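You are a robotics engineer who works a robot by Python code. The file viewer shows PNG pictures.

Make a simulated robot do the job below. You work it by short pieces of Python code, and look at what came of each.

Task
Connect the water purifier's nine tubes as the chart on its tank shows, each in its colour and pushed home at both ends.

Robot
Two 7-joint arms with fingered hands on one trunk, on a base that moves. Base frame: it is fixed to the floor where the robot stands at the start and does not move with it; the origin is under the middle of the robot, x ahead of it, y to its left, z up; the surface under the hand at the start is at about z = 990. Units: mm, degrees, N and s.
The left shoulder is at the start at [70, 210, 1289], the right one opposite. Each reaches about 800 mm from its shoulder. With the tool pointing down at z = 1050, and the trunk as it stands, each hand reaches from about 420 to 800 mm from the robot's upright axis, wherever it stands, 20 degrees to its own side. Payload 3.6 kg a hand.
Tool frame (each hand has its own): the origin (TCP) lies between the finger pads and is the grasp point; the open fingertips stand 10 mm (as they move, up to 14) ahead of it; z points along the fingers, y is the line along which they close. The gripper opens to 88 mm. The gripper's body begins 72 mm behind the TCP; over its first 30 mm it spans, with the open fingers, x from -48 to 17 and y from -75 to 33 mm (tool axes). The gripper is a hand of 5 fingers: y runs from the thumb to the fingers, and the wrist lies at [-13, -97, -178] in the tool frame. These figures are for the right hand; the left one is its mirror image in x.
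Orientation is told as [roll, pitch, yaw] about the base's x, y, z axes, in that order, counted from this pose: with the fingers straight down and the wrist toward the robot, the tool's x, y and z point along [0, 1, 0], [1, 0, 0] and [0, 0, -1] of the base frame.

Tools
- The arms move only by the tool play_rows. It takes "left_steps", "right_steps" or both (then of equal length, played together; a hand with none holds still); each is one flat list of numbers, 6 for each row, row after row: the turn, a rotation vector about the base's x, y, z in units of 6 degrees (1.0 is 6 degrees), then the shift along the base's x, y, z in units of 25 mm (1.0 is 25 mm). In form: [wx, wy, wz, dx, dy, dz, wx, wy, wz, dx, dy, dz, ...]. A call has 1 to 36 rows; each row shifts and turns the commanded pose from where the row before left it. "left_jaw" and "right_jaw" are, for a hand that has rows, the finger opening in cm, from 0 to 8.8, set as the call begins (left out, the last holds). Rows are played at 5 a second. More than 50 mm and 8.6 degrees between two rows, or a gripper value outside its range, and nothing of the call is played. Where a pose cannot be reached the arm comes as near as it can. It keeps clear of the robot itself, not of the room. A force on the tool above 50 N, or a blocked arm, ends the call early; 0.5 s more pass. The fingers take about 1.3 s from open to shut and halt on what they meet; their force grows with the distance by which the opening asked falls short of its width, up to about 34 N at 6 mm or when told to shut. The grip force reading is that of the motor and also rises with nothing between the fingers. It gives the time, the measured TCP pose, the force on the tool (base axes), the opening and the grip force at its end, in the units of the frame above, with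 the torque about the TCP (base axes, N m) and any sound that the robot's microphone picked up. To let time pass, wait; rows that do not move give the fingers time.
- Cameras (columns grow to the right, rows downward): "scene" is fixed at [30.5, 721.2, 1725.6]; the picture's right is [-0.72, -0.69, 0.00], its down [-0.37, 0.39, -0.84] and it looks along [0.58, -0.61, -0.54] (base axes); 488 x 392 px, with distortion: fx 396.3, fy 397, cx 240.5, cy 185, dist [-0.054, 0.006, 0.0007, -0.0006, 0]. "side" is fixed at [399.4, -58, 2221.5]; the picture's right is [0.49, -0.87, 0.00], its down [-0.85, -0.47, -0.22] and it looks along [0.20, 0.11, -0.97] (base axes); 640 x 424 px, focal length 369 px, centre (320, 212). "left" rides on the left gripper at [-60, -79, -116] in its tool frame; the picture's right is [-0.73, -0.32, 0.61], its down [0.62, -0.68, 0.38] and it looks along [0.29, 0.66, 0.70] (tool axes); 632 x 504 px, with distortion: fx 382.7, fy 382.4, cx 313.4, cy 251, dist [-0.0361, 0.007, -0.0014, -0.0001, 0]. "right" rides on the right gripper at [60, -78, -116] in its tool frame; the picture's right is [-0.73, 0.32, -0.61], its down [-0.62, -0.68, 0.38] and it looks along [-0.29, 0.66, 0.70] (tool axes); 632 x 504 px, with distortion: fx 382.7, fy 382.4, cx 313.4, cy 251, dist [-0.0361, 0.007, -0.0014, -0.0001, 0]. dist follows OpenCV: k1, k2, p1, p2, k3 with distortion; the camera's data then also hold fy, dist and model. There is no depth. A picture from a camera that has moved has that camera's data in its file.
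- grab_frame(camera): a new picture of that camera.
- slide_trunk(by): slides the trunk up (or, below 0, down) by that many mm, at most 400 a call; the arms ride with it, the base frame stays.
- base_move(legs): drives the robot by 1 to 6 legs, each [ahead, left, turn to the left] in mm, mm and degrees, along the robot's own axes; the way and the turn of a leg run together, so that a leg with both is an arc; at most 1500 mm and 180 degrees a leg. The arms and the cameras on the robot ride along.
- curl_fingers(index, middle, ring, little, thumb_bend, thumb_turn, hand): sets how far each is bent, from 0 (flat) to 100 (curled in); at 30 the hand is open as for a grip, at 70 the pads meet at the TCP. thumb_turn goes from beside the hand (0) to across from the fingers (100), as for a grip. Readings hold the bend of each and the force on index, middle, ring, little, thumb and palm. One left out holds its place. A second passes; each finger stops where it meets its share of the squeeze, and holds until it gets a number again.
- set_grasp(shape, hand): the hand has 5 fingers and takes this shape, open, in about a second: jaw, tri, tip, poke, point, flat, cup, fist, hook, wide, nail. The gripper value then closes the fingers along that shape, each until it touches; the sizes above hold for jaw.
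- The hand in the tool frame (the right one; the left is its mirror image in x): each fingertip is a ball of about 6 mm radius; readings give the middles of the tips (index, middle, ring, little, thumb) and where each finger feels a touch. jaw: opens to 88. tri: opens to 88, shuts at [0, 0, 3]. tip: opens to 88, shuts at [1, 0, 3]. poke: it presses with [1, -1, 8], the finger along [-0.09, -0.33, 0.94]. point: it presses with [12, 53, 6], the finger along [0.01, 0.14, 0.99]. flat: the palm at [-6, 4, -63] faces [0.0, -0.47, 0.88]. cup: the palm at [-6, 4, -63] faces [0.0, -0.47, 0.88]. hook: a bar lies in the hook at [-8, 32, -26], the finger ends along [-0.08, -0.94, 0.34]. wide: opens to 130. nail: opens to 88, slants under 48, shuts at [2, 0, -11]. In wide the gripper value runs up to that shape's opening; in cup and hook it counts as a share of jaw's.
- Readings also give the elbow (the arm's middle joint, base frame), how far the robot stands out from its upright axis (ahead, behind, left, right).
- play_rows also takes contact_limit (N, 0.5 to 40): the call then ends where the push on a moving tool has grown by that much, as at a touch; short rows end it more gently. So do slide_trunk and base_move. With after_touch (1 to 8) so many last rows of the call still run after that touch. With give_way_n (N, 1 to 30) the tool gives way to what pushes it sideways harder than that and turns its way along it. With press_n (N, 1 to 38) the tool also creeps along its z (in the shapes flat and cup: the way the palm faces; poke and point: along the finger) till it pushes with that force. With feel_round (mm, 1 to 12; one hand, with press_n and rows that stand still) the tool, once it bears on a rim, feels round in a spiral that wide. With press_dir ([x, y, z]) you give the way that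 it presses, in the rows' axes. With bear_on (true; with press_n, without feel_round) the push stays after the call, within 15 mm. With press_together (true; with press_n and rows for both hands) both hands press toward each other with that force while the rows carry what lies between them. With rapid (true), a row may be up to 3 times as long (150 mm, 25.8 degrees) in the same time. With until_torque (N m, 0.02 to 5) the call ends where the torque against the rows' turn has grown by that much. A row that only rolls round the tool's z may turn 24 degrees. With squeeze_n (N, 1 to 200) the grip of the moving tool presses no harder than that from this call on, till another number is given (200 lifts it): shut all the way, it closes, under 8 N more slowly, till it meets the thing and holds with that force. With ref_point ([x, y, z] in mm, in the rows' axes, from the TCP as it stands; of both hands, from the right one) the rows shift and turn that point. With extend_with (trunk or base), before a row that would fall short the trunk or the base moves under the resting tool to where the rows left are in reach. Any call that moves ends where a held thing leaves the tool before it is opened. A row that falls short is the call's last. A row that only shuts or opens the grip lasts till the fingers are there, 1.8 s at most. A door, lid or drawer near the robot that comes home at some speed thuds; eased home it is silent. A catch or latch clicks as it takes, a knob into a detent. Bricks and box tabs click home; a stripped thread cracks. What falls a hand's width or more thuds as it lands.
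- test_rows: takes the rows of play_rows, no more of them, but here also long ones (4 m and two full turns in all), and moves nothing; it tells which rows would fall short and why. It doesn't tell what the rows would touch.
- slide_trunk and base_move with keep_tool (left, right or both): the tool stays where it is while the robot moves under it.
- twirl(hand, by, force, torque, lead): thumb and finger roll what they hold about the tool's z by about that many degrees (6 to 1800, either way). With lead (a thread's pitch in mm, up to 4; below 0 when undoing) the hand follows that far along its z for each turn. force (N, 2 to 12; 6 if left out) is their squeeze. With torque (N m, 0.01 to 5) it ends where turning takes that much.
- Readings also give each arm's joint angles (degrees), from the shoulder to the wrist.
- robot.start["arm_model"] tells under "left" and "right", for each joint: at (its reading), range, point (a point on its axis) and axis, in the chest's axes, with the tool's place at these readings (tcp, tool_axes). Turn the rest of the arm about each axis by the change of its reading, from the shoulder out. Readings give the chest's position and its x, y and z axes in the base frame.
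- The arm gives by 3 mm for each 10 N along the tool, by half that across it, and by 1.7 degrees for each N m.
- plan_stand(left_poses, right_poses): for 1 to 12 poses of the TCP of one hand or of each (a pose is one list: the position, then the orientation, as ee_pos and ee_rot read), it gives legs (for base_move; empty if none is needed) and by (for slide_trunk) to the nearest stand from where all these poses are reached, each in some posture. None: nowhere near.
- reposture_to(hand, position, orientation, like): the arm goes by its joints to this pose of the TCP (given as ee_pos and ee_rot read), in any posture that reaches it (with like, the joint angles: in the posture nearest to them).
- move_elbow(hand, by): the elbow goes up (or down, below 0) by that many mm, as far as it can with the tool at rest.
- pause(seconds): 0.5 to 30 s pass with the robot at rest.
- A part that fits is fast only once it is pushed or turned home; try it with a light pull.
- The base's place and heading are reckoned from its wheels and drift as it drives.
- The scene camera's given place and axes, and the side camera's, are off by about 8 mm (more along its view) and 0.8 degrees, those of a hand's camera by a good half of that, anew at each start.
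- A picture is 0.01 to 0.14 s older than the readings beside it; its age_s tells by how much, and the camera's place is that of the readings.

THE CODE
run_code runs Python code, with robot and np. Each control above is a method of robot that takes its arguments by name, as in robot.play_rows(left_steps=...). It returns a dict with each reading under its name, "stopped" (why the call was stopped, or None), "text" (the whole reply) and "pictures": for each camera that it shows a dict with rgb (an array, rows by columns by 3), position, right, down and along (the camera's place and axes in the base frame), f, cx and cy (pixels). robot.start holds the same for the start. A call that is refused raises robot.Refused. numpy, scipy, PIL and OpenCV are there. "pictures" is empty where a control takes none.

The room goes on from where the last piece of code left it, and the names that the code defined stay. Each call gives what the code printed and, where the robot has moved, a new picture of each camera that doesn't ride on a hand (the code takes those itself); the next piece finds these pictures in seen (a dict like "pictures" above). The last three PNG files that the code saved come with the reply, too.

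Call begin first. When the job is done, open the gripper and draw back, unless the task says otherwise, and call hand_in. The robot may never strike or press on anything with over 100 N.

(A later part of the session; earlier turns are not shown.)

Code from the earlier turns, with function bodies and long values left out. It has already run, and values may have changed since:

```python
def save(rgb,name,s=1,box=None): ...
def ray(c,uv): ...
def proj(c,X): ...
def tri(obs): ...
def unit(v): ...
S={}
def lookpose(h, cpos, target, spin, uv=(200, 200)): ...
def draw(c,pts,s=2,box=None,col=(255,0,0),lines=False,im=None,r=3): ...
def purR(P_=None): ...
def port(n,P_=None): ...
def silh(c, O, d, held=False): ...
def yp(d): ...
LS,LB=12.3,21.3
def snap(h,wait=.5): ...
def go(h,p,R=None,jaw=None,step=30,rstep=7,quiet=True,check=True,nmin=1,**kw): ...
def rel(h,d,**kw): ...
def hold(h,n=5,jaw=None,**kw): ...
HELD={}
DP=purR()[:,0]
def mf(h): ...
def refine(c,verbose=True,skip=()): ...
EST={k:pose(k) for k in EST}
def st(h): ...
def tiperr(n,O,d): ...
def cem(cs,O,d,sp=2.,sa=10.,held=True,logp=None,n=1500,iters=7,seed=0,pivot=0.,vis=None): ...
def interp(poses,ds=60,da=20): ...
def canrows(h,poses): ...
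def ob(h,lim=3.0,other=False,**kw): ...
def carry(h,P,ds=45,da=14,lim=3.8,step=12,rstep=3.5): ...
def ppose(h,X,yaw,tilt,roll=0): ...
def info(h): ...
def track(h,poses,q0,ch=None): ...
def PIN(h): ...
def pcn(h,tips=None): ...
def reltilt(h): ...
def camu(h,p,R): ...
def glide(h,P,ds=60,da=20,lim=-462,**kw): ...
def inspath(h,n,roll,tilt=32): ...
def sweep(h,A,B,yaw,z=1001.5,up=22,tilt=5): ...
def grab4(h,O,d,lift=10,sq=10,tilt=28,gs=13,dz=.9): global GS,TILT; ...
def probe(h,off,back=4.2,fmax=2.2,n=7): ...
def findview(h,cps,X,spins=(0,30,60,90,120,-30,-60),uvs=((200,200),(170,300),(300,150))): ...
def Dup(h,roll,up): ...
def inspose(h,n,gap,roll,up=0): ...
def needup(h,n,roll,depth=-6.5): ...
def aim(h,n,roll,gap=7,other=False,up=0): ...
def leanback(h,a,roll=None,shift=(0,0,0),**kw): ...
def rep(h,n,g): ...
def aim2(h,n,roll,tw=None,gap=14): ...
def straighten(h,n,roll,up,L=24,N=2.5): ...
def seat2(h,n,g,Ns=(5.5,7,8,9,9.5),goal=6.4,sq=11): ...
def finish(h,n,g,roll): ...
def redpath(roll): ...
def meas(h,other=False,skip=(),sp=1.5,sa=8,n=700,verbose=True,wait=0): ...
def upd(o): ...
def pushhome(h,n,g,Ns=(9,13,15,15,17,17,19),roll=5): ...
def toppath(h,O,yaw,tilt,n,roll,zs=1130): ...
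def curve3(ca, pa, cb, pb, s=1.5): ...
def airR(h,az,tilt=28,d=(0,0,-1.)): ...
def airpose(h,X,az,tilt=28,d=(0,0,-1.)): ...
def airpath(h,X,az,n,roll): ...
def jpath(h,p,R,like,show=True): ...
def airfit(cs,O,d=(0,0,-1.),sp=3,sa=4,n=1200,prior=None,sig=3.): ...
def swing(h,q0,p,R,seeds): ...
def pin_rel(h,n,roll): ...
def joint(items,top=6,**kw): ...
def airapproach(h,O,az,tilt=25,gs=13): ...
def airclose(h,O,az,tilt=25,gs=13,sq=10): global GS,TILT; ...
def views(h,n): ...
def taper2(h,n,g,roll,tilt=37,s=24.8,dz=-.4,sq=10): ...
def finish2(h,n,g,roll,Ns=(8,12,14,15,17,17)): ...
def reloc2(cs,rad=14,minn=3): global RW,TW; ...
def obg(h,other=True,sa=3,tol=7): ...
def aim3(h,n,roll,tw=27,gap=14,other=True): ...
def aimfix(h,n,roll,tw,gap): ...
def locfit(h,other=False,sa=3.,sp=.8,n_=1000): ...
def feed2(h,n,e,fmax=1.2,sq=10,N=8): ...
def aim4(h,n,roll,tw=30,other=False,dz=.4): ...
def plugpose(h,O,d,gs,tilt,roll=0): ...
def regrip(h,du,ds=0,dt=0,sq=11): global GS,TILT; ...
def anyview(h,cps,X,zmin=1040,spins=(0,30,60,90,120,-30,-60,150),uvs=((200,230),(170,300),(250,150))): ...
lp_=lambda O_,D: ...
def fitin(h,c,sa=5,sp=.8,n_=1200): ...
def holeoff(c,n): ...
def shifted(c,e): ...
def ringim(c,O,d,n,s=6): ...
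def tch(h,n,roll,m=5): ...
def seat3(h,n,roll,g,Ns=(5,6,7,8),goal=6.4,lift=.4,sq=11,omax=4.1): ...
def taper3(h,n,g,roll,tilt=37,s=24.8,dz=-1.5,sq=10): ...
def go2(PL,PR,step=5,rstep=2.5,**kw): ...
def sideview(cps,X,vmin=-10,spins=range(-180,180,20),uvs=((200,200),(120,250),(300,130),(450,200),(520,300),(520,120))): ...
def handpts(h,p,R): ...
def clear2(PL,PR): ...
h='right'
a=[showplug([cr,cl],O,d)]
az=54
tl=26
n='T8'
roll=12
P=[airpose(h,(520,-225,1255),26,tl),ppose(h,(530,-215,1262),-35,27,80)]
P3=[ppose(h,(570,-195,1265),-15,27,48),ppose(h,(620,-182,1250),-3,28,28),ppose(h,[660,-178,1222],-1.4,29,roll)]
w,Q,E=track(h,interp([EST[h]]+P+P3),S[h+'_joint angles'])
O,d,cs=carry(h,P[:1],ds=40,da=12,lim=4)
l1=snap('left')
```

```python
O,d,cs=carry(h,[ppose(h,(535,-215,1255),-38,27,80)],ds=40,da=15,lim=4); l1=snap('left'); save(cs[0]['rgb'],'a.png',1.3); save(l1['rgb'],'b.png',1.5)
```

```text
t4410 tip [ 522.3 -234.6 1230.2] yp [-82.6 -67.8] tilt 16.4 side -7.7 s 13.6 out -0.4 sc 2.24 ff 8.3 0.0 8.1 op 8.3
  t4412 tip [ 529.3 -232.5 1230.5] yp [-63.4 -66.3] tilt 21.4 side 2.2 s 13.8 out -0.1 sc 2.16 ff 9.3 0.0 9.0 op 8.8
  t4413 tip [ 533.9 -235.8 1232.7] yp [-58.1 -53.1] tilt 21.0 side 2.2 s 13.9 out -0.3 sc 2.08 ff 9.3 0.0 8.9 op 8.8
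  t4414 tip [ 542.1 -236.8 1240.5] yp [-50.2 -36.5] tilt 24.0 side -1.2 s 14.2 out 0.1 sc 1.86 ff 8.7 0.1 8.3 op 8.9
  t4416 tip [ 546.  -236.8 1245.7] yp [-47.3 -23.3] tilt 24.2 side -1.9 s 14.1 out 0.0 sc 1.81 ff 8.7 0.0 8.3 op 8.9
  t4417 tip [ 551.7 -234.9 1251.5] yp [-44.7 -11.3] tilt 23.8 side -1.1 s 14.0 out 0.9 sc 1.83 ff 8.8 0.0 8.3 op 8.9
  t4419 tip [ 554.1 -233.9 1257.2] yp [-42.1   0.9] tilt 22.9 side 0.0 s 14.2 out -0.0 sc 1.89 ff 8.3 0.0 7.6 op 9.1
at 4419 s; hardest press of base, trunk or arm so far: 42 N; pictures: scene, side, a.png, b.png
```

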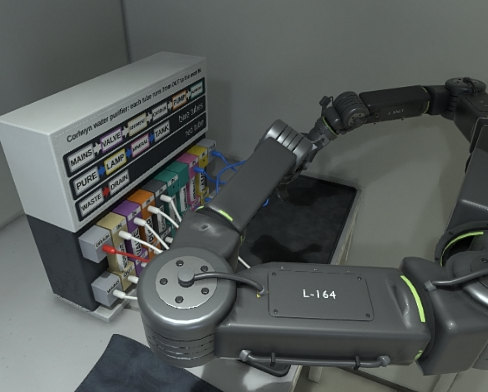

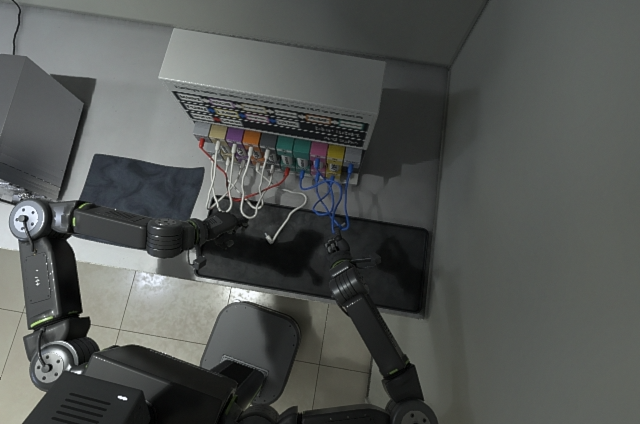

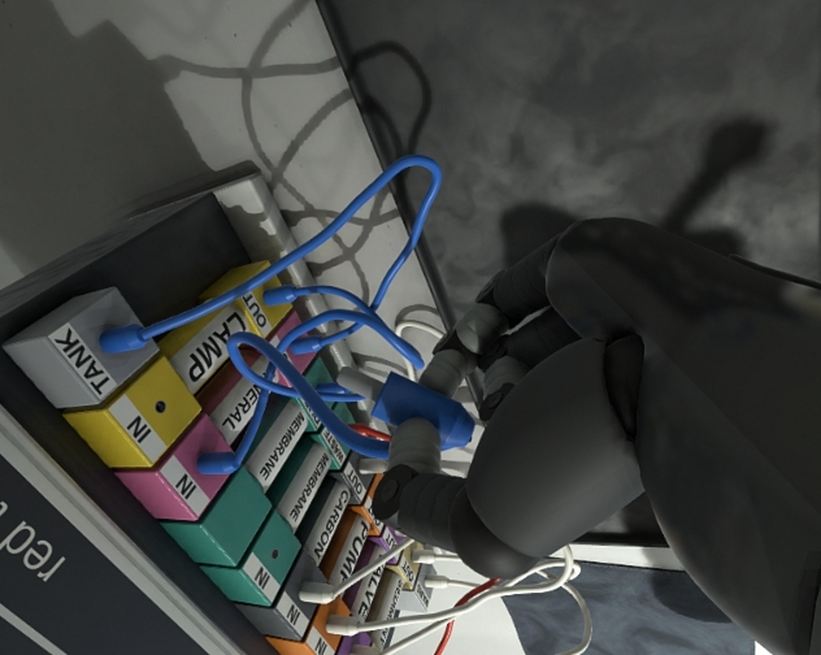

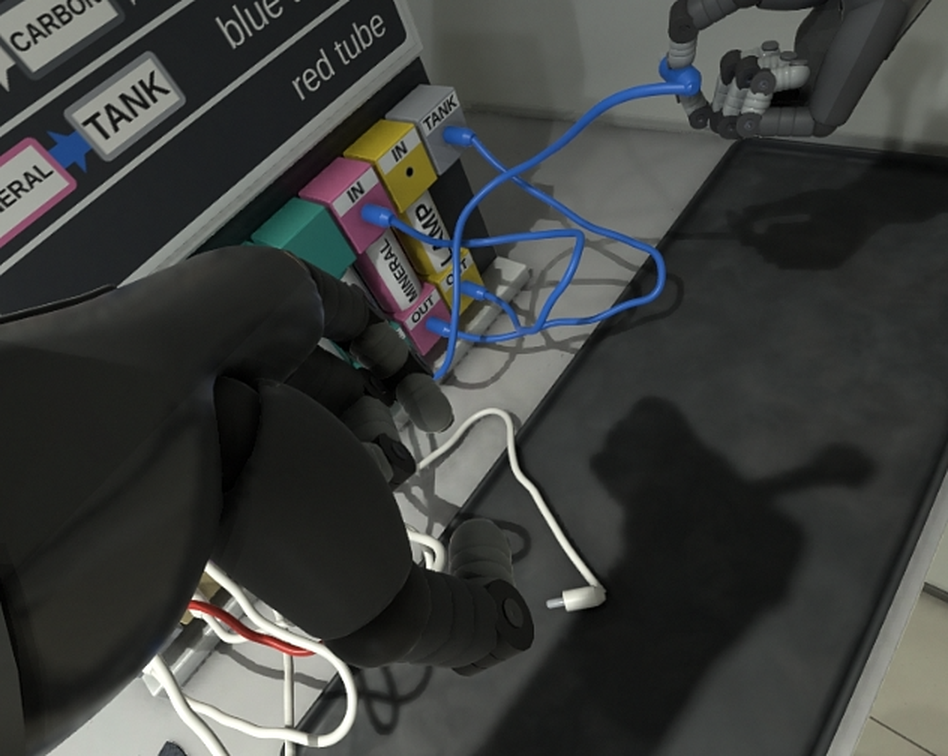

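```python
p,R=sideview([(520,60,1260),(500,60,1270),(520,90,1300)],(680,-180,1210),vmin=-20,uvs=((300,130),(380,170),(450,200),(250,150)))
glide('left',[(p,R)]); st('left')
P3=[ppose(h,(585,-197,1268),-18,27,52),ppose(h,(645,-184,1272),-5,28,32)]; print(canrows(h,P3),[clear2(EST['left'],x)[0] for x in P3]); a=[]
for x in P3:
    O,d,cs=carry(h,[x],ds=35,da=14,lim=4); a.append(np.hstack([cs[0]['rgb'],snap('left',0)['rgb']]))
save(np.vstack(a),'a.png',1.)
```

```text
Traceback (most recent call last):
  File "code558", line 2, in <module>
    p,R=sideview([(520,60,1260),(500,60,1270),(520,90,1300)],(680,-180,1210),vmin=-20,uvs=((300,130),(380,170),(450,200),(250,150)))
        ~~~~~~~~^^^^^^^^^^^^^^^^^^^^^^^^^^^^^^^^^^^^^^^^^^^^^^^^^^^^^^^^^^^^^^^^^^^^^^^^^^^^^^^^^^^^^^^^^^^^^^^^^^^^^^^^^^^^^^^^^^^^
  File "code521", line 15, in sideview
    raise RuntimeError('no view')
RuntimeError: no view
at 4419 s; hardest press of base, trunk or arm so far: 42 N; pictures: none, as the robot has not moved
```

```python
p,R=lookpose('left',np.array([500,55,1285.]),np.array([715,-175,1200.]),-80,uv=(340,150)); pts,rr=handpts('left',p,R); print(np.round(p),np.round(pts.min(0)),np.round(pts.max(0)))
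P3=[ppose(h,(585,-197,1268),-18,27,52),ppose(h,(645,-184,1272),-5,28,32)]
print(canrows('left',[(p,R)]),[clear2((p,R),x)[0] for x in P3+inspath(h,n,12,28)]); print(np.round(pts[pts[:,0]>555][:,2].min()))
```

```text
[ 632.    6. 1227.] [ 498.  -43. 1234.] [ 648.   93. 1373.]
(True, 'every row is in reach') [115, 98, 27, 33, 15]
1234.0
at 4419 s; hardest press of base, trunk or arm so far: 42 N; pictures: scene, side
```

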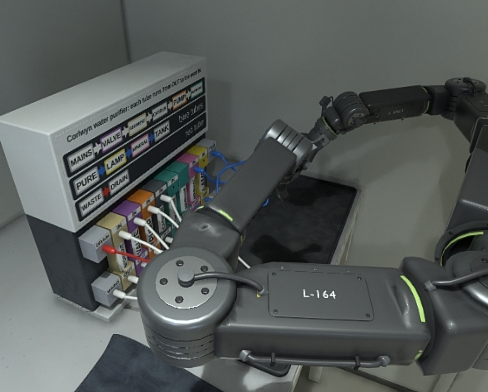

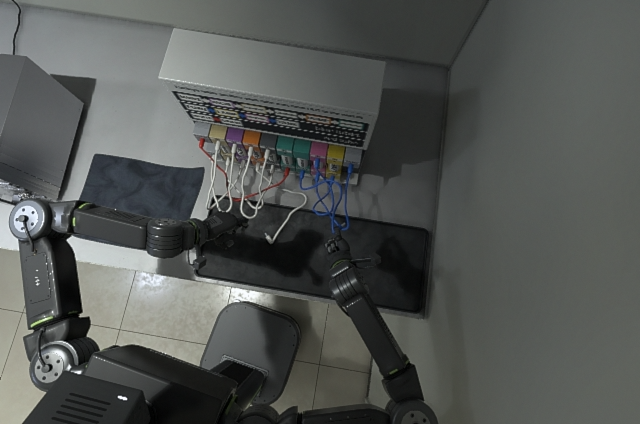

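```python
p,R=lookpose('left',np.array([495,110,1285.]),np.array([715,-175,1200.]),-80,uv=(340,150)); pts,rr=handpts('left',p,R); print(np.round(p),np.round(pts.min(0)),np.round(pts.max(0)))
cl_=[clear2((p,R),x)[0] for x in P3+inspath(h,n,12,28)]; print(cl_); assert min(cl_)>45 and pts[pts[:,0]>555][:,2].min()>1225
glide('left',[(p,R)]); st('left'); a=[]
for x in P3:
    O,d,cs=carry(h,[x],ds=35,da=14,lim=4); a.append(np.hstack([cs[0]['rgb'],snap('left',0)['rgb']]))
save(np.vstack(a),'a.png',1.)
```

```text
[ 623.   47. 1232.] [ 494.   -0. 1238.] [ 636.  148. 1372.]
[161, 145, 64, 76, 58]
left p [ 623.14   48.26 1233.  ] q [  93.   39. -100.  107. -132.   39. -165.] elb [ 425.  425. 1416.] F [ 0.98  0.08 -0.1 ] open 29.7 grip 0.2
  t4426 tip [ 571.7 -225.8 1266.2] yp [-34.2  11.3] tilt 21.0 side -8.7 s 15.0 out -0.0 sc 1.81 ff 8.3 0.0 7.8 op 8.4
  t4427 tip [ 592.6 -213.9 1268.2] yp [-24.4   5.7] tilt 24.8 side -3.8 s 15.0 out 0.4 sc 1.41 ff 8.3 0.0 8.0 op 8.3
  t4429 tip [ 611.2 -205.  1270.3] yp [-20.4   3. ] tilt 23.4 side -1.1 s 14.4 out 1.2 sc 1.49 ff 8.2 0.0 8.0 op 8.3
  t4430 tip [ 642.3 -195.9 1272.6] yp [-13.8   4.5] tilt 22.9 side -0.8 s 14.7 out 1.5 sc 1.79 ff 8.2 0.1 8.1 op 8.3
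  t4432 tip [ 672.1 -185.9 1276.2] yp [-7.2  4.9] tilt 22.8 side -0.9 s 14.8 out 1.1 sc 1.93 ff 8.2 0.0 8.0 op 8.3
at 4432 s; hardest press of base, trunk or arm so far: 42 N; pictures: scene, side, a.png
```

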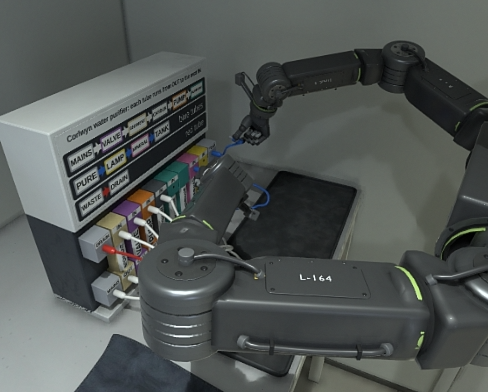

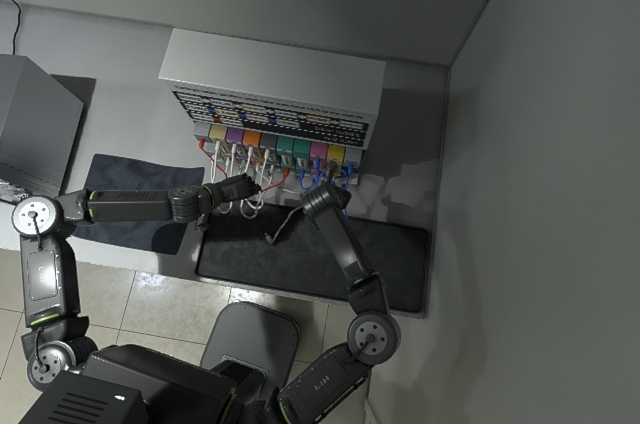

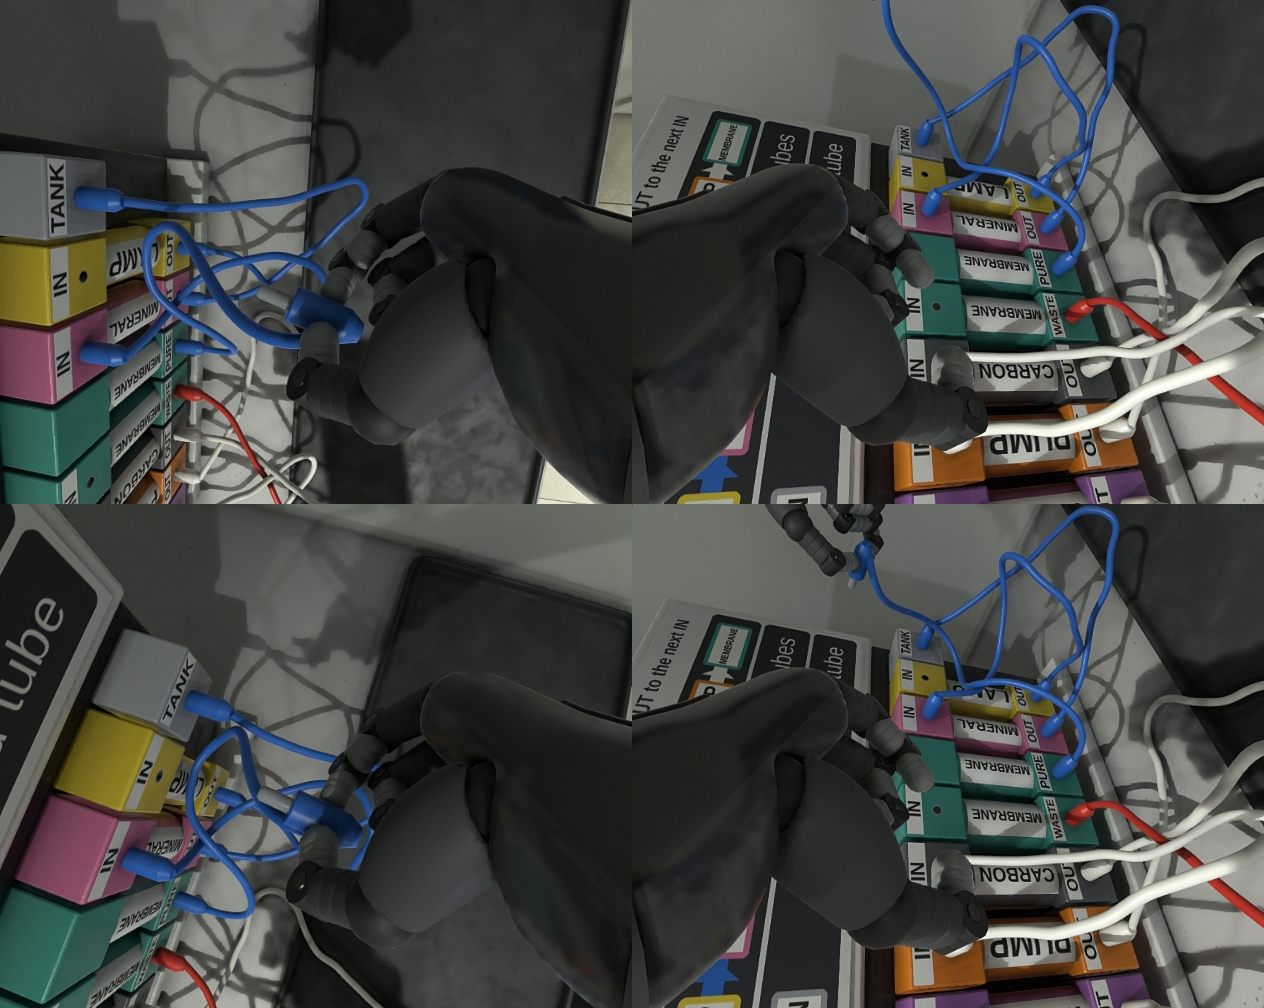

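```python
a=[]; P4=[ppose(h,(695,-180,1262),-1.4,29,16),ppose(h,(697,-179,1232),-1.4,29,12)]; print(canrows(h,P4),[round(camu(h,*x)) for x in P4])
for x in P4:
    O,d,cs=carry(h,[x],ds=25,da=10,lim=4); a.append(np.hstack([cs[0]['rgb'],snap('left',0)['rgb']])); print(np.round(mf(h),1))
save(np.vstack(a),'a.png',1.); st(h)
```

```text
(True, 'every row is in reach') [-53, -51]
  t4433 tip [ 689.2 -187.5 1273.2] yp [-13.2   6.4] tilt 18.7 side 5.6 s 13.1 out 1.0 sc 2.05 ff 8.6 0.1 8.4 op 9.0
  t4434 tip [ 704.7 -184.9 1271.1] yp [-12.8   7.4] tilt 17.8 side 6.9 s 13.3 out 1.2 sc 1.77 ff 8.1 0.1 8.2 op 9.0
  t4436 tip [ 723.6 -184.4 1263.8] yp [-9.5  6.6] tilt 20.5 side 5.6 s 13.2 out 1.8 sc 1.69 ff 8.6 0.0 8.7 op 8.9
[ 0.  -0.3 -0.3]
  t4437 tip [ 722.4 -182.1 1250.2] yp [-7.4  7.5] tilt 20.0 side 3.9 s 13.7 out 1.5 sc 1.71 ff 8.1 0.1 8.2 op 8.9
  t4438 tip [ 722.6 -179.7 1237.4] yp [-6.6  7.8] tilt 20.4 side 3.3 s 13.8 out 1.1 sc 1.77 ff 8.2 0.1 8.3 op 8.9
[ 0.  -0.3 -0.3]
right p [ 700.   -177.98 1223.2 ] q [ 105.   19. -122.   68. -104.   71.  -32.] elb [ 346. -235. 1471.] F [ 0.18 -0.38 -0.7 ] open 8.9 grip 9.8
at 4437 s; hardest press of base, trunk or arm so far: 42 N; pictures: scene, side, a.png
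```

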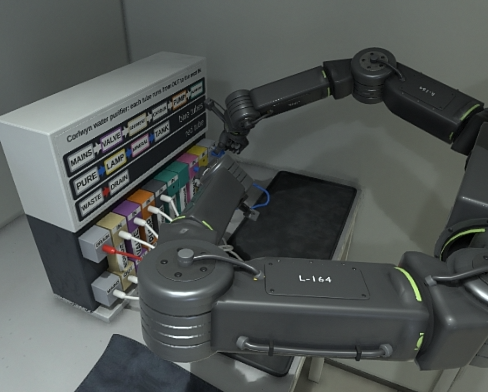

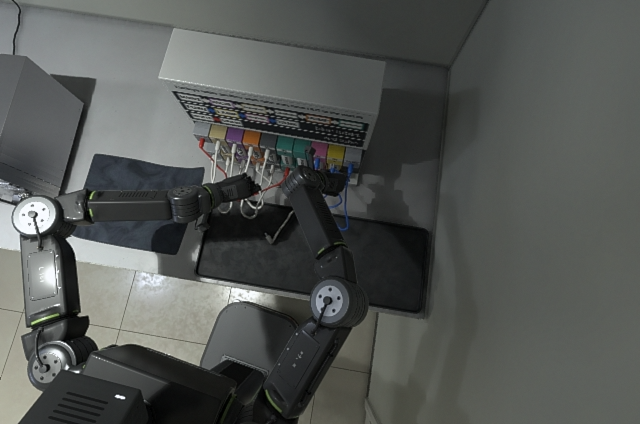

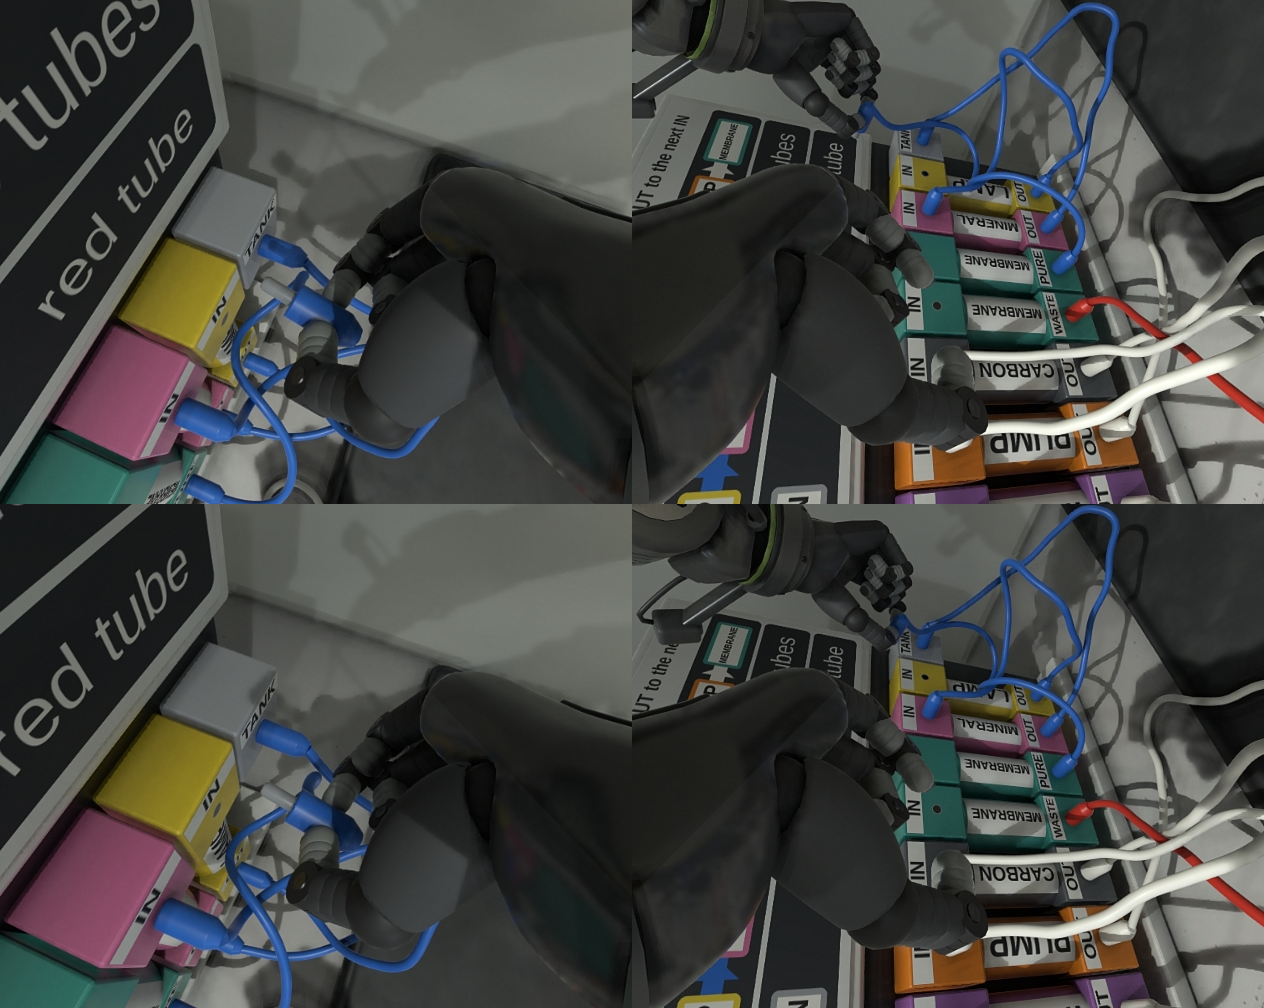

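```python
roll=11; cl=snap('left'); cr=snap('right',0); reloc2([cl,cr],minn=2); O,d,cs=locfit(h,other=True,sa=5,sp=1.,n_=1500)
print(canrows(h,inspath(h,n,roll,28)))
e,up=aim4(h,n,roll,tw=28,other=True); print(e,up); info(h); st(h)
def ring2(h,n):
    c=snap(h); refine(c,True); c2=snap('left',0); refine(c2,True)
    u=np.round(proj(c2,port(n))[0]).astype(int); box=(u[0]-25,u[1]-40,u[0]+35,u[1]+20)
    th=np.linspace(0,2*np.pi,24,endpoint=False); Rp=purR(); ring=port(n)+4.4*(np.cos(th)[:,None]*Rp[:,1]+np.sin(th)[:,None]*Rp[:,2])
    O=c['tp']+c['tR']@HELD[h][0]; d=c['tR']@HELD[h][1]; print(tiperr(n,O,d))
    im2=draw(c2,silh(c2,O,d,True)[0],10,box,(255,0,255),r=1); im2=draw(c2,ring,10,box,(0,255,0),im=im2,r=1)
    save(np.hstack([ringim(c,O,d,n),im2]),'b.png')
ring2(h,n)
```

```text
reloc2 [['T5', 'T8'], ['T8']] [-0.86 -1.    0.13  0.28 -0.13  1.11 -0.02 -0.02  0.01 -0.28  0.12 -0.11  0.    0.01 -0.  ] res 0.08
  loc tilt 21.6 side 3.2 sc 1.48 tip [-25.24  -0.39  45.76]
(True, 'every row is in reach')
  loc tilt 24.6 side 5.6 sc 1.37 tip [-33.52  -1.37  -3.52]
  loc tilt 24.8 side 6.2 sc 1.47 tip [-19.07   0.    -0.58]
[ 0.1 -0.1  0.4]
  loc tilt 23.8 side 5.0 sc 1.47 tip [-6.82  0.03  2.06]
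  loc tilt 20.6 side 3.4 sc 1.42 tip [-6.26  0.51  3.48]
  loc tilt 20.7 side 3.0 sc 1.44 tip [-6.05  0.5   3.27]
up 7.2 side 2.7 cam -38
[-6.38  0.35  2.54] 7.165981441772052
   bend [74.0, 100.0] [50.0, 100.0] I [4.0, 9.9, -10.1] M [-7.3, -1.4, -48.8] T [2.1, -11.3, -12.2] ff [9.3, 0.0, 9.5] touch [[2.4, 6.4, -8.6], [2.1, -7.2, -8.4]]
right p [ 718.53 -178.44 1181.4 ] q [ 100.   16. -123.   62. -106.   63.  -37.] elb [ 356. -224. 1445.] F [-0.26 -0.12 -0.1 ] open 8.4 grip 9.9
refine ['T8'] [-0.32  0.36 -0.23  0.    0.   -0.  ] res 0.01
refine ['T5', 'T8'] [ 0.36 -0.12  1.07 -0.02 -0.02  0.  ] res 0.03
[-6.06  0.51  3.25]
at 4449 s; hardest press of base, trunk or arm so far: 42 N; pictures: scene, side, a.png, b.png
```

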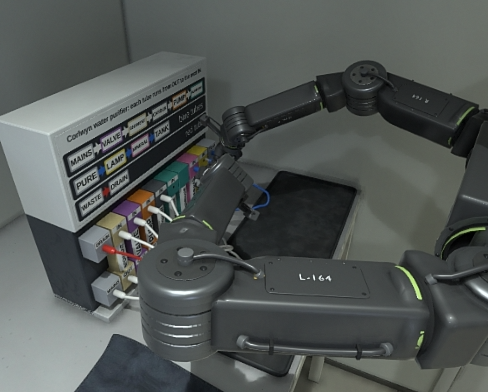

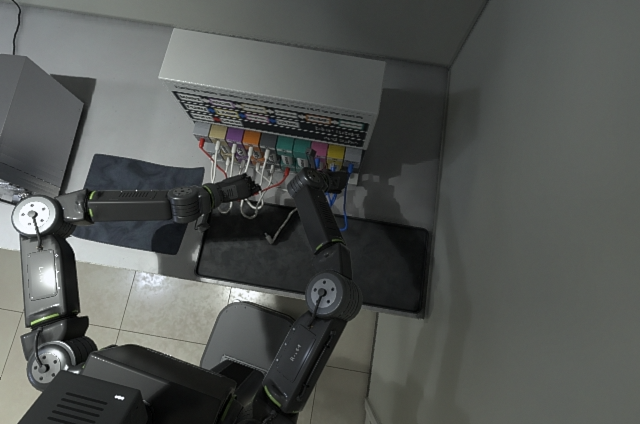

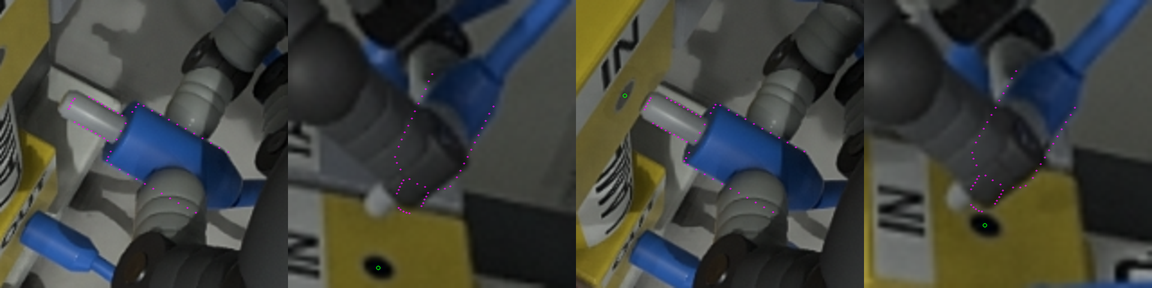

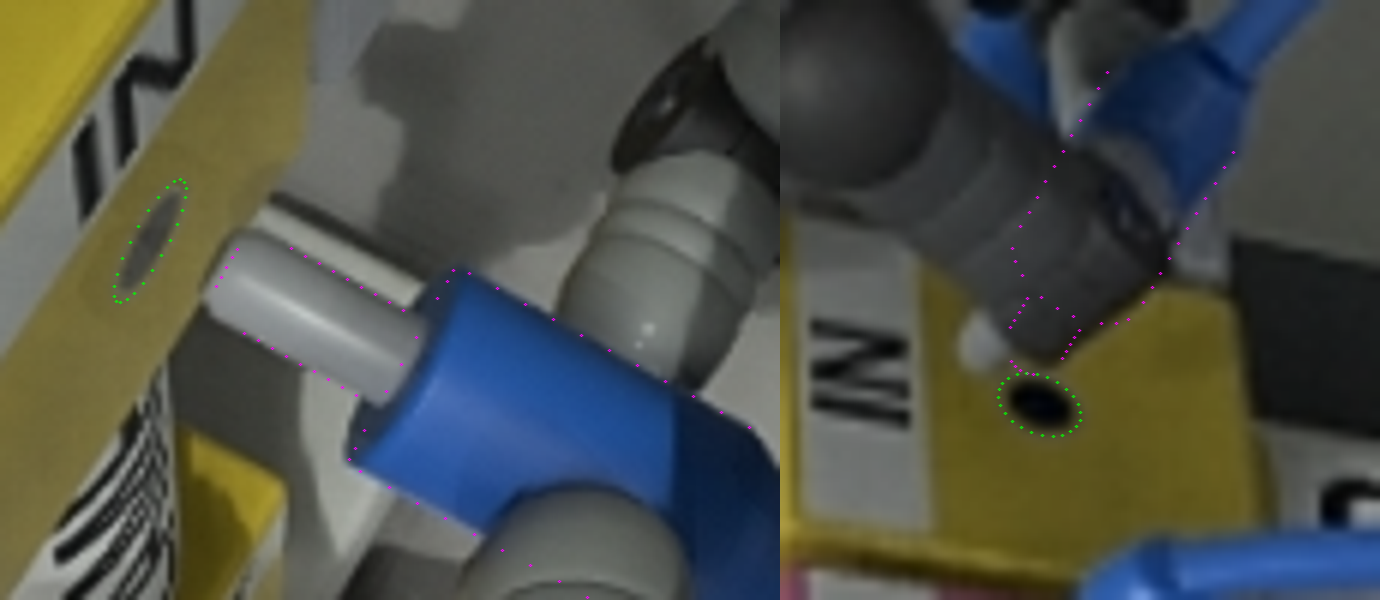

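```python
c=snap(h); refine(c,False); c2=snap('left',0); refine(c2,False); EST[h]=(c['tp'],c['tR'])
u1=np.round(proj(c,port(n))[0]).astype(int); u2=np.round(proj(c2,port(n))[0]).astype(int)
pa=np.array([u1[0]-25+226/6-.5,u1[1]-40+273/6-.5]); pb=np.array([u2[0]-25+(982-780)/10-.5,u2[1]-40+349/10-.5])
Tt,res=tri([(c,pa),(c2,pb)]); print(np.round(purR().T@(Tt-port(n)),2),res)
def fittip(h,c,Tt,st_=.6,sa=8):
    X0=EST[h][0]+EST[h][1]@pcn(h)[0]; d0=unit(Tt-X0); O0=Tt-11.8*d0
    lp_=lambda O,D:-.02*(((O+11.8*D-Tt)**2).sum(1)/st_**2)
    O,d,sb=cem([c],O0,d0,.8,sa,held=True,logp=lp_,n=1800,pivot=-11); HELD[h]=(c['tR'].T@(O-c['tp']),c['tR'].T@d)
    print('  tilt %.1f side %.1f sc %.2f'%(reltilt(h),np.degrees(np.arcsin(HELD[h][1][1])),sb),'tip',np.round(tiperr(n,O,d),2),'yp',np.round(yp(d))); return O,d
O,d=fittip(h,c,Tt); ring2(h,n); t,b=tch(h,n,roll,5); print(np.round(purR().T@(O-14*d-port(n)),1))
```

```text
[-7.61  2.6   8.55] [array([ 1.3, -0.3]), array([-0. ,  0.5])]
  tilt 11.0 side -3.5 sc 2.02 tip [-7.09  2.59  8.64] yp [ 5. 18.]
refine ['T8'] [-0.33  0.34 -0.22  0.    0.   -0.  ] res 0.01
refine ['T5', 'T8'] [ 0.38 -0.15  1.1  -0.02 -0.02  0.  ] res 0.03
[-7.09  2.62  8.63]
   touch [-31.4  -0.2  -1. ] w 12.9 balls [-31.8   2.7  -0.8] F [-0.2  0.  -0. ] op 8.4
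[-31.9  -0.    0.4]
at 4452 s; hardest press of base, trunk or arm so far: 42 N; pictures: scene, side, b.png
```

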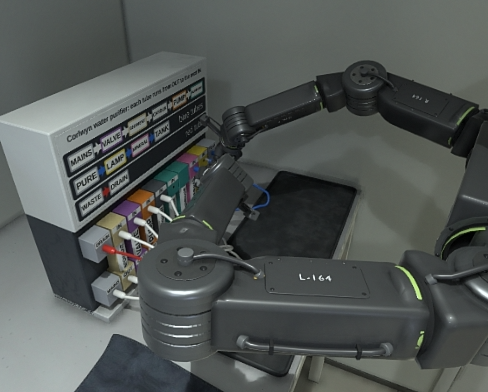

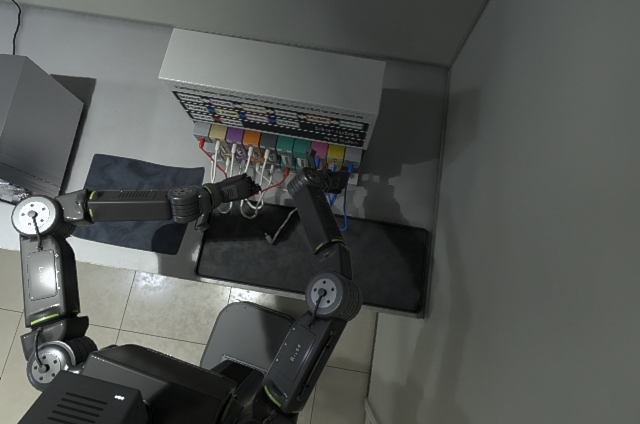

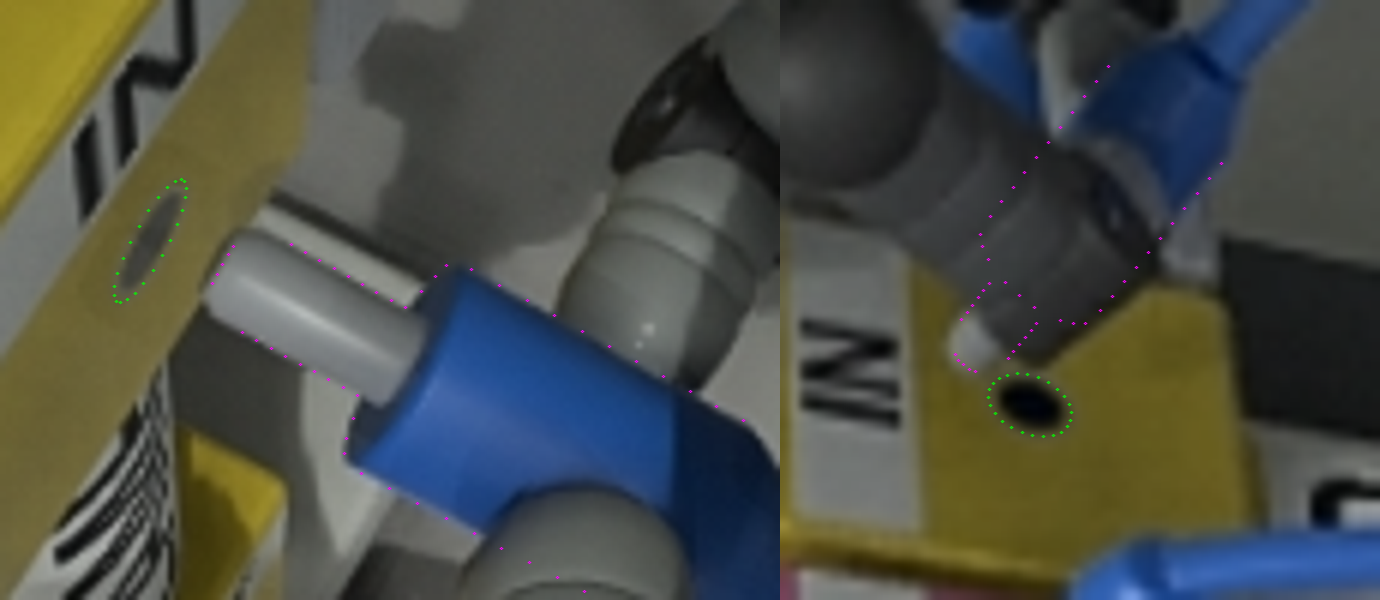

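```python
import inspect
ring2(h,n); info(h); print(st(h))
c=snap(h,0); save(c['rgb'],'a.png',1.5)
```

```text
refine ['T8'] [-0.33  0.34 -0.22  0.    0.   -0.  ] res 0.01
refine ['T5', 'T8'] [ 0.36 -0.12  1.1  -0.02 -0.02  0.  ] res 0.03
[-7.09  2.61  8.63]
   bend [74.0, 100.0] [50.0, 100.0] I [4.0, 9.9, -10.1] M [-7.3, -1.4, -48.8] T [2.1, -11.3, -12.2] ff [9.2, 0.0, 9.5] touch [[1.9, 6.0, -7.5], [1.5, -7.0, -8.5]]
right p [ 718.53 -178.44 1181.4 ] q [ 100.   16. -123.   62. -106.   63.  -37.] elb [ 356. -224. 1445.] F [ 0.83  0.24 -0.8 ] open 8.4 grip 10.3
None
at 4452 s; hardest press of base, trunk or arm so far: 42 N; pictures: scene, side, b.png, a.png
```

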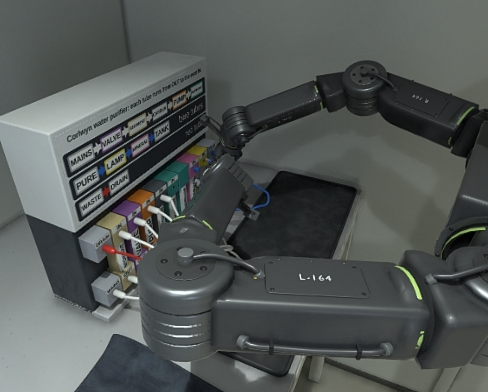

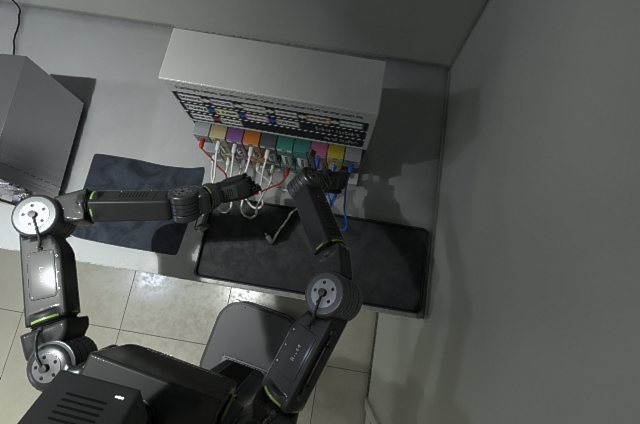

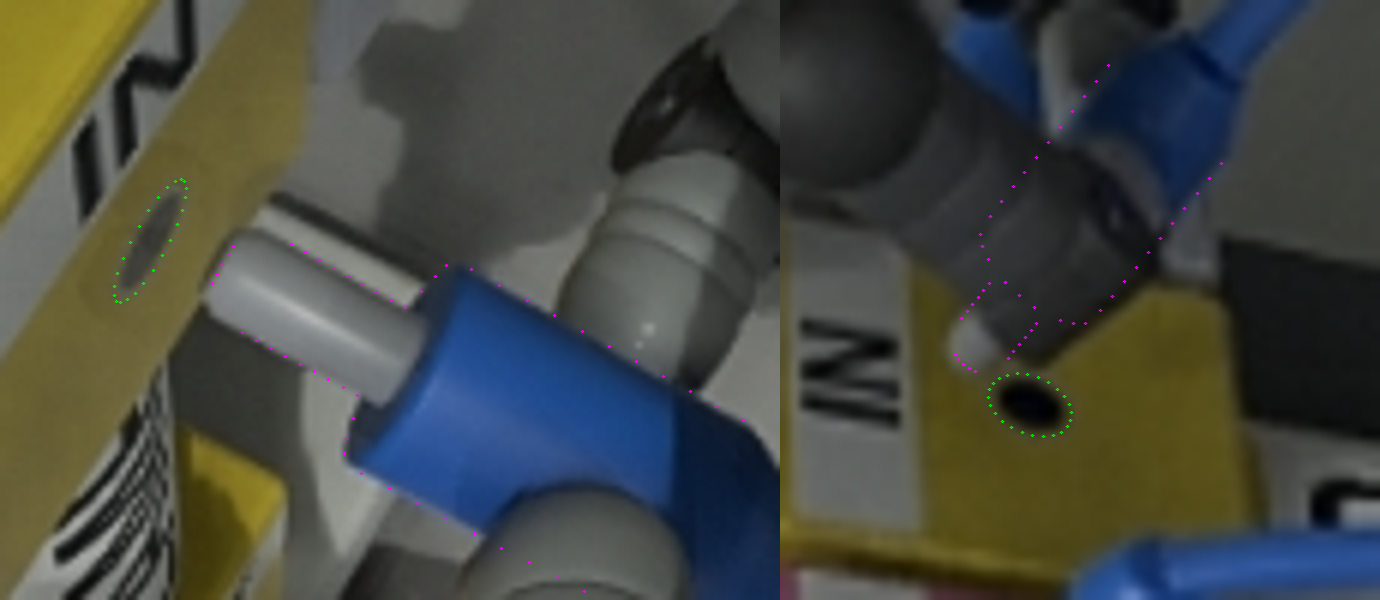

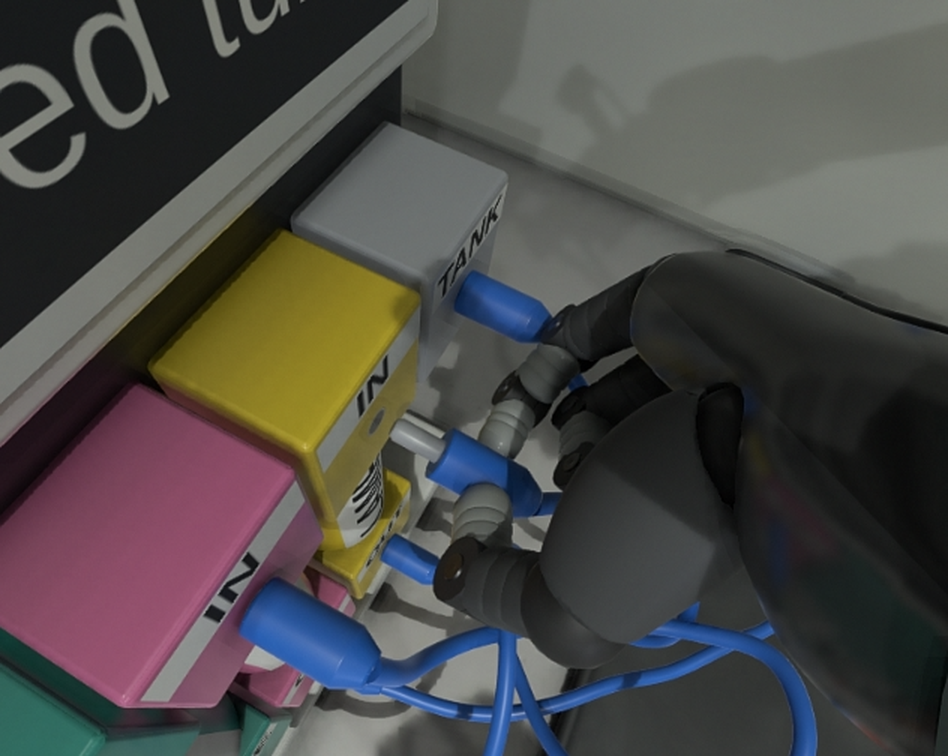

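```python
print(PIN(h), LS, HELD[h])
Rp=purR(); p,R=EST[h]
P,r=handpts(h,p+Rp@np.array([7,-2.6,-8.3]),R)
print(np.c_[np.round((P-port(n))@Rp,0),r][:14])
```

```text
[  2.1  -0.3 -10.3] 12.3 (array([16.01, -2.17, -6.53]), array([ 0.98, -0.06,  0.19]))
[[-23.  -9.  -7.   7.]
 [-22. -33.  -6.   8.]
 [-28. -57.   7.  10.]
 [-46. -62.  43.  13.]
 [-42. -13.   2.   8.]
 [-54. -13.  -4.   8.]
 [-68. -14.  -6.   8.]
 [-42. -41.   3.   9.]
 [-55. -41.  -3.   9.]
 [-69. -40.  -5.   9.]
 [-87. -48.  30.  14.]
 [-69. -54.  44.  16.]
 [-27.   5.  -5.   7.]
 [-33.  28.   5.   9.]]
at 4452 s; hardest press of base, trunk or arm so far: 42 N; pictures: none, as the robot has not moved
```

```python
c=snap(h,0); c2=snap('left',0)
save(c['rgb'],'a.png',4,(250,170,470,450)); save(c2['rgb'],'b.png',1.6)
p,R=EST[h]
def onx(uv,x):
    o,v=ray(c,uv); o=R.T@(o-p); v=R.T@v; return o+v*(x-o[0])/v[0]
for nm,uv,x in [('tip',(334,291),4),('DIP',(341,262),9),('PIP',(376,217),10),('thIP',(304,381),8)]: print(nm,np.round(onx(uv,x),1))
print('cam',np.round((c['position']-port(n))@purR(),0))
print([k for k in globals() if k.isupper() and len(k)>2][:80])
```

```text
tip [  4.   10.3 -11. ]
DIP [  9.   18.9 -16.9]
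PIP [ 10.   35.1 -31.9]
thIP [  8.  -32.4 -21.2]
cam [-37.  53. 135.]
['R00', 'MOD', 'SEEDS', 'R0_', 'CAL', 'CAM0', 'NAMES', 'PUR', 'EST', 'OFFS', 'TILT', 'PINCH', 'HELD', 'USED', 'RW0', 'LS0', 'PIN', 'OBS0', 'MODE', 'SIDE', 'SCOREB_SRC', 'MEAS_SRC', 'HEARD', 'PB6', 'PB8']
at 4452 s; hardest press of base, trunk or arm so far: 42 N; pictures: a.png, b.png
```

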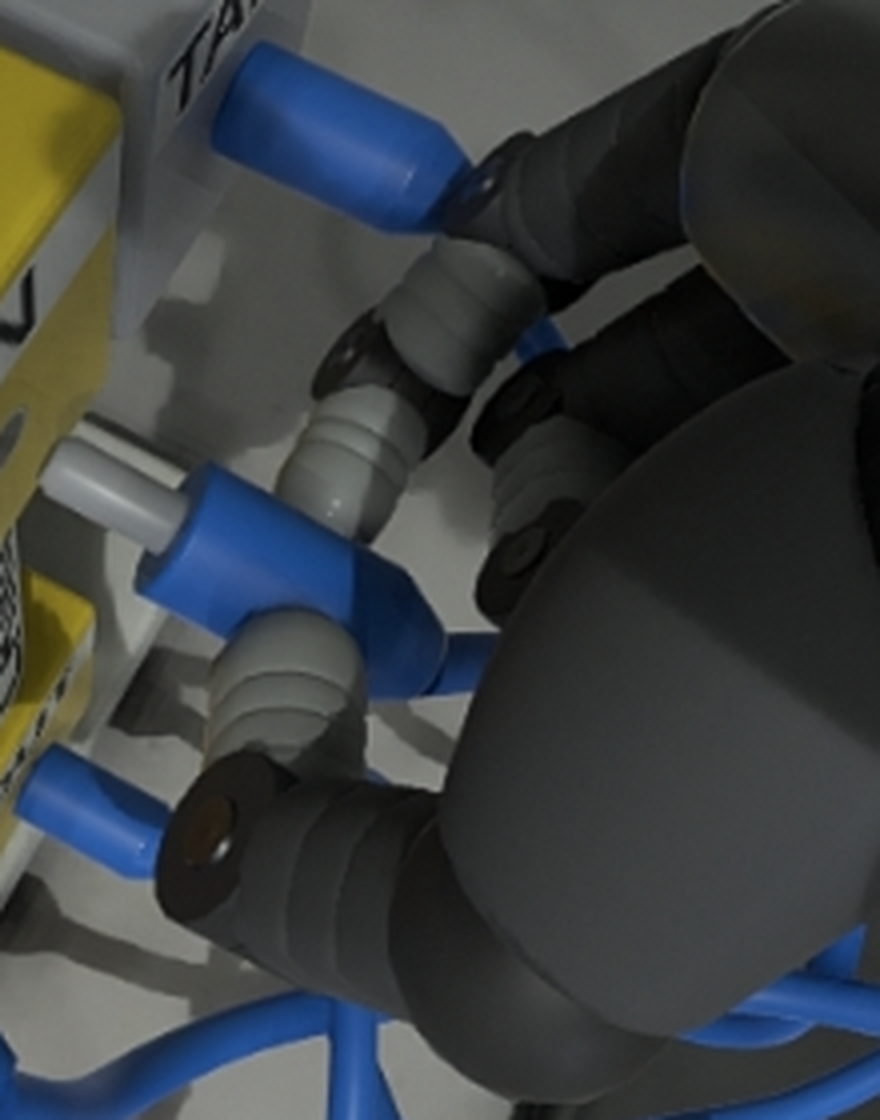

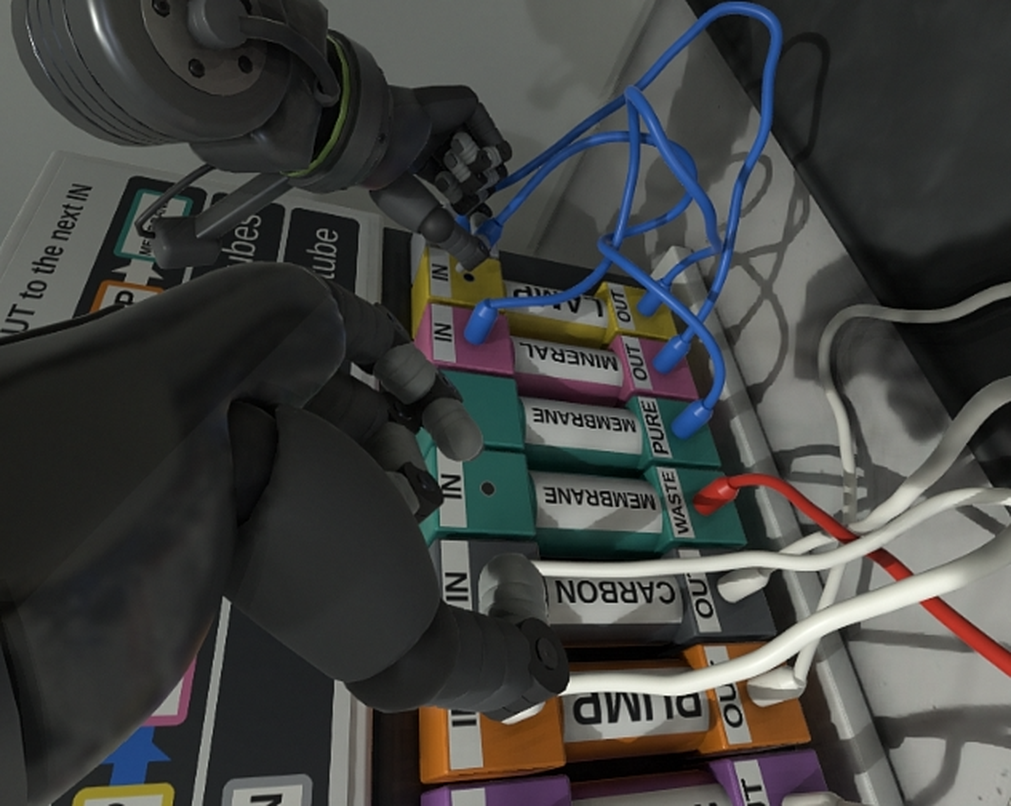

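```python
FP=np.array([[4,9.9,-10.1,6],[4.5,20,-16,6.5],[5,29,-23,6.5],[5,38,-30,7.5],[6,42,-45,8],[2,-11,-12,6.5],[1.5,-22,-16,7],[1,-33,-21,8],[0,-39,-33,9],[0,-45,-45,12]])
def plugclear(p,R,ns):
    P=p+FP[:,:3]@R.T; out=[]
    for m in ns:
        s=np.arange(0,45,1.); rad=np.where(s<22,6.7,np.where(s<31,6.7-(s-22)*.33,3.2)); A=port(m)-s[:,None]*DP
        D=np.linalg.norm(P[:,None]-A[None],axis=2)-FP[:,3:4]-rad[None]; out.append(round(D.min(),1))
    return out
for r_ in (11,7,4,0):
    for up in (18,14):
        p,R=inspose(h,n,0,r_,up); p2,_=inspose(h,n,-6,r_,up)
        print(r_,up,plugclear(p,R,['T7','T9']),plugclear(p2,R,['T7','T9']),'cam %.0f'%camu(h,p2,R),canrows(h,[inspose(h,n,7,r_,up),(p2,R)]))
```

```text
11 18 [np.float64(7.6), np.float64(-0.7)] [np.float64(6.2), np.float64(-2.5)] cam -16 (True, 'every row is in reach')
11 14 [np.float64(8.7), np.float64(-0.3)] [np.float64(7.5), np.float64(-2.2)] cam -8 (True, 'every row is in reach')
7 18 [np.float64(6.5), np.float64(0.7)] [np.float64(5.0), np.float64(-1.1)] cam -16 (True, 'every row is in reach')
7 14 [np.float64(7.3), np.float64(1.7)] [np.float64(6.0), np.float64(-0.3)] cam -8 (True, 'every row is in reach')
4 18 [np.float64(5.8), np.float64(2.2)] [np.float64(4.3), np.float64(0.3)] cam -16 (True, 'every row is in reach')
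4 14 [np.float64(6.4), np.float64(3.4)] [np.float64(5.0), np.float64(1.4)] cam -8 (True, 'every row is in reach')
0 18 [np.float64(5.0), np.float64(4.4)] [np.float64(3.3), np.float64(2.4)] cam -16 (True, 'every row is in reach')
0 14 [np.float64(5.5), np.float64(5.8)] [np.float64(4.1), np.float64(3.8)] cam -8 (True, 'every row is in reach')
at 4452 s; hardest press of base, trunk or arm so far: 42 N; pictures: scene, side
```

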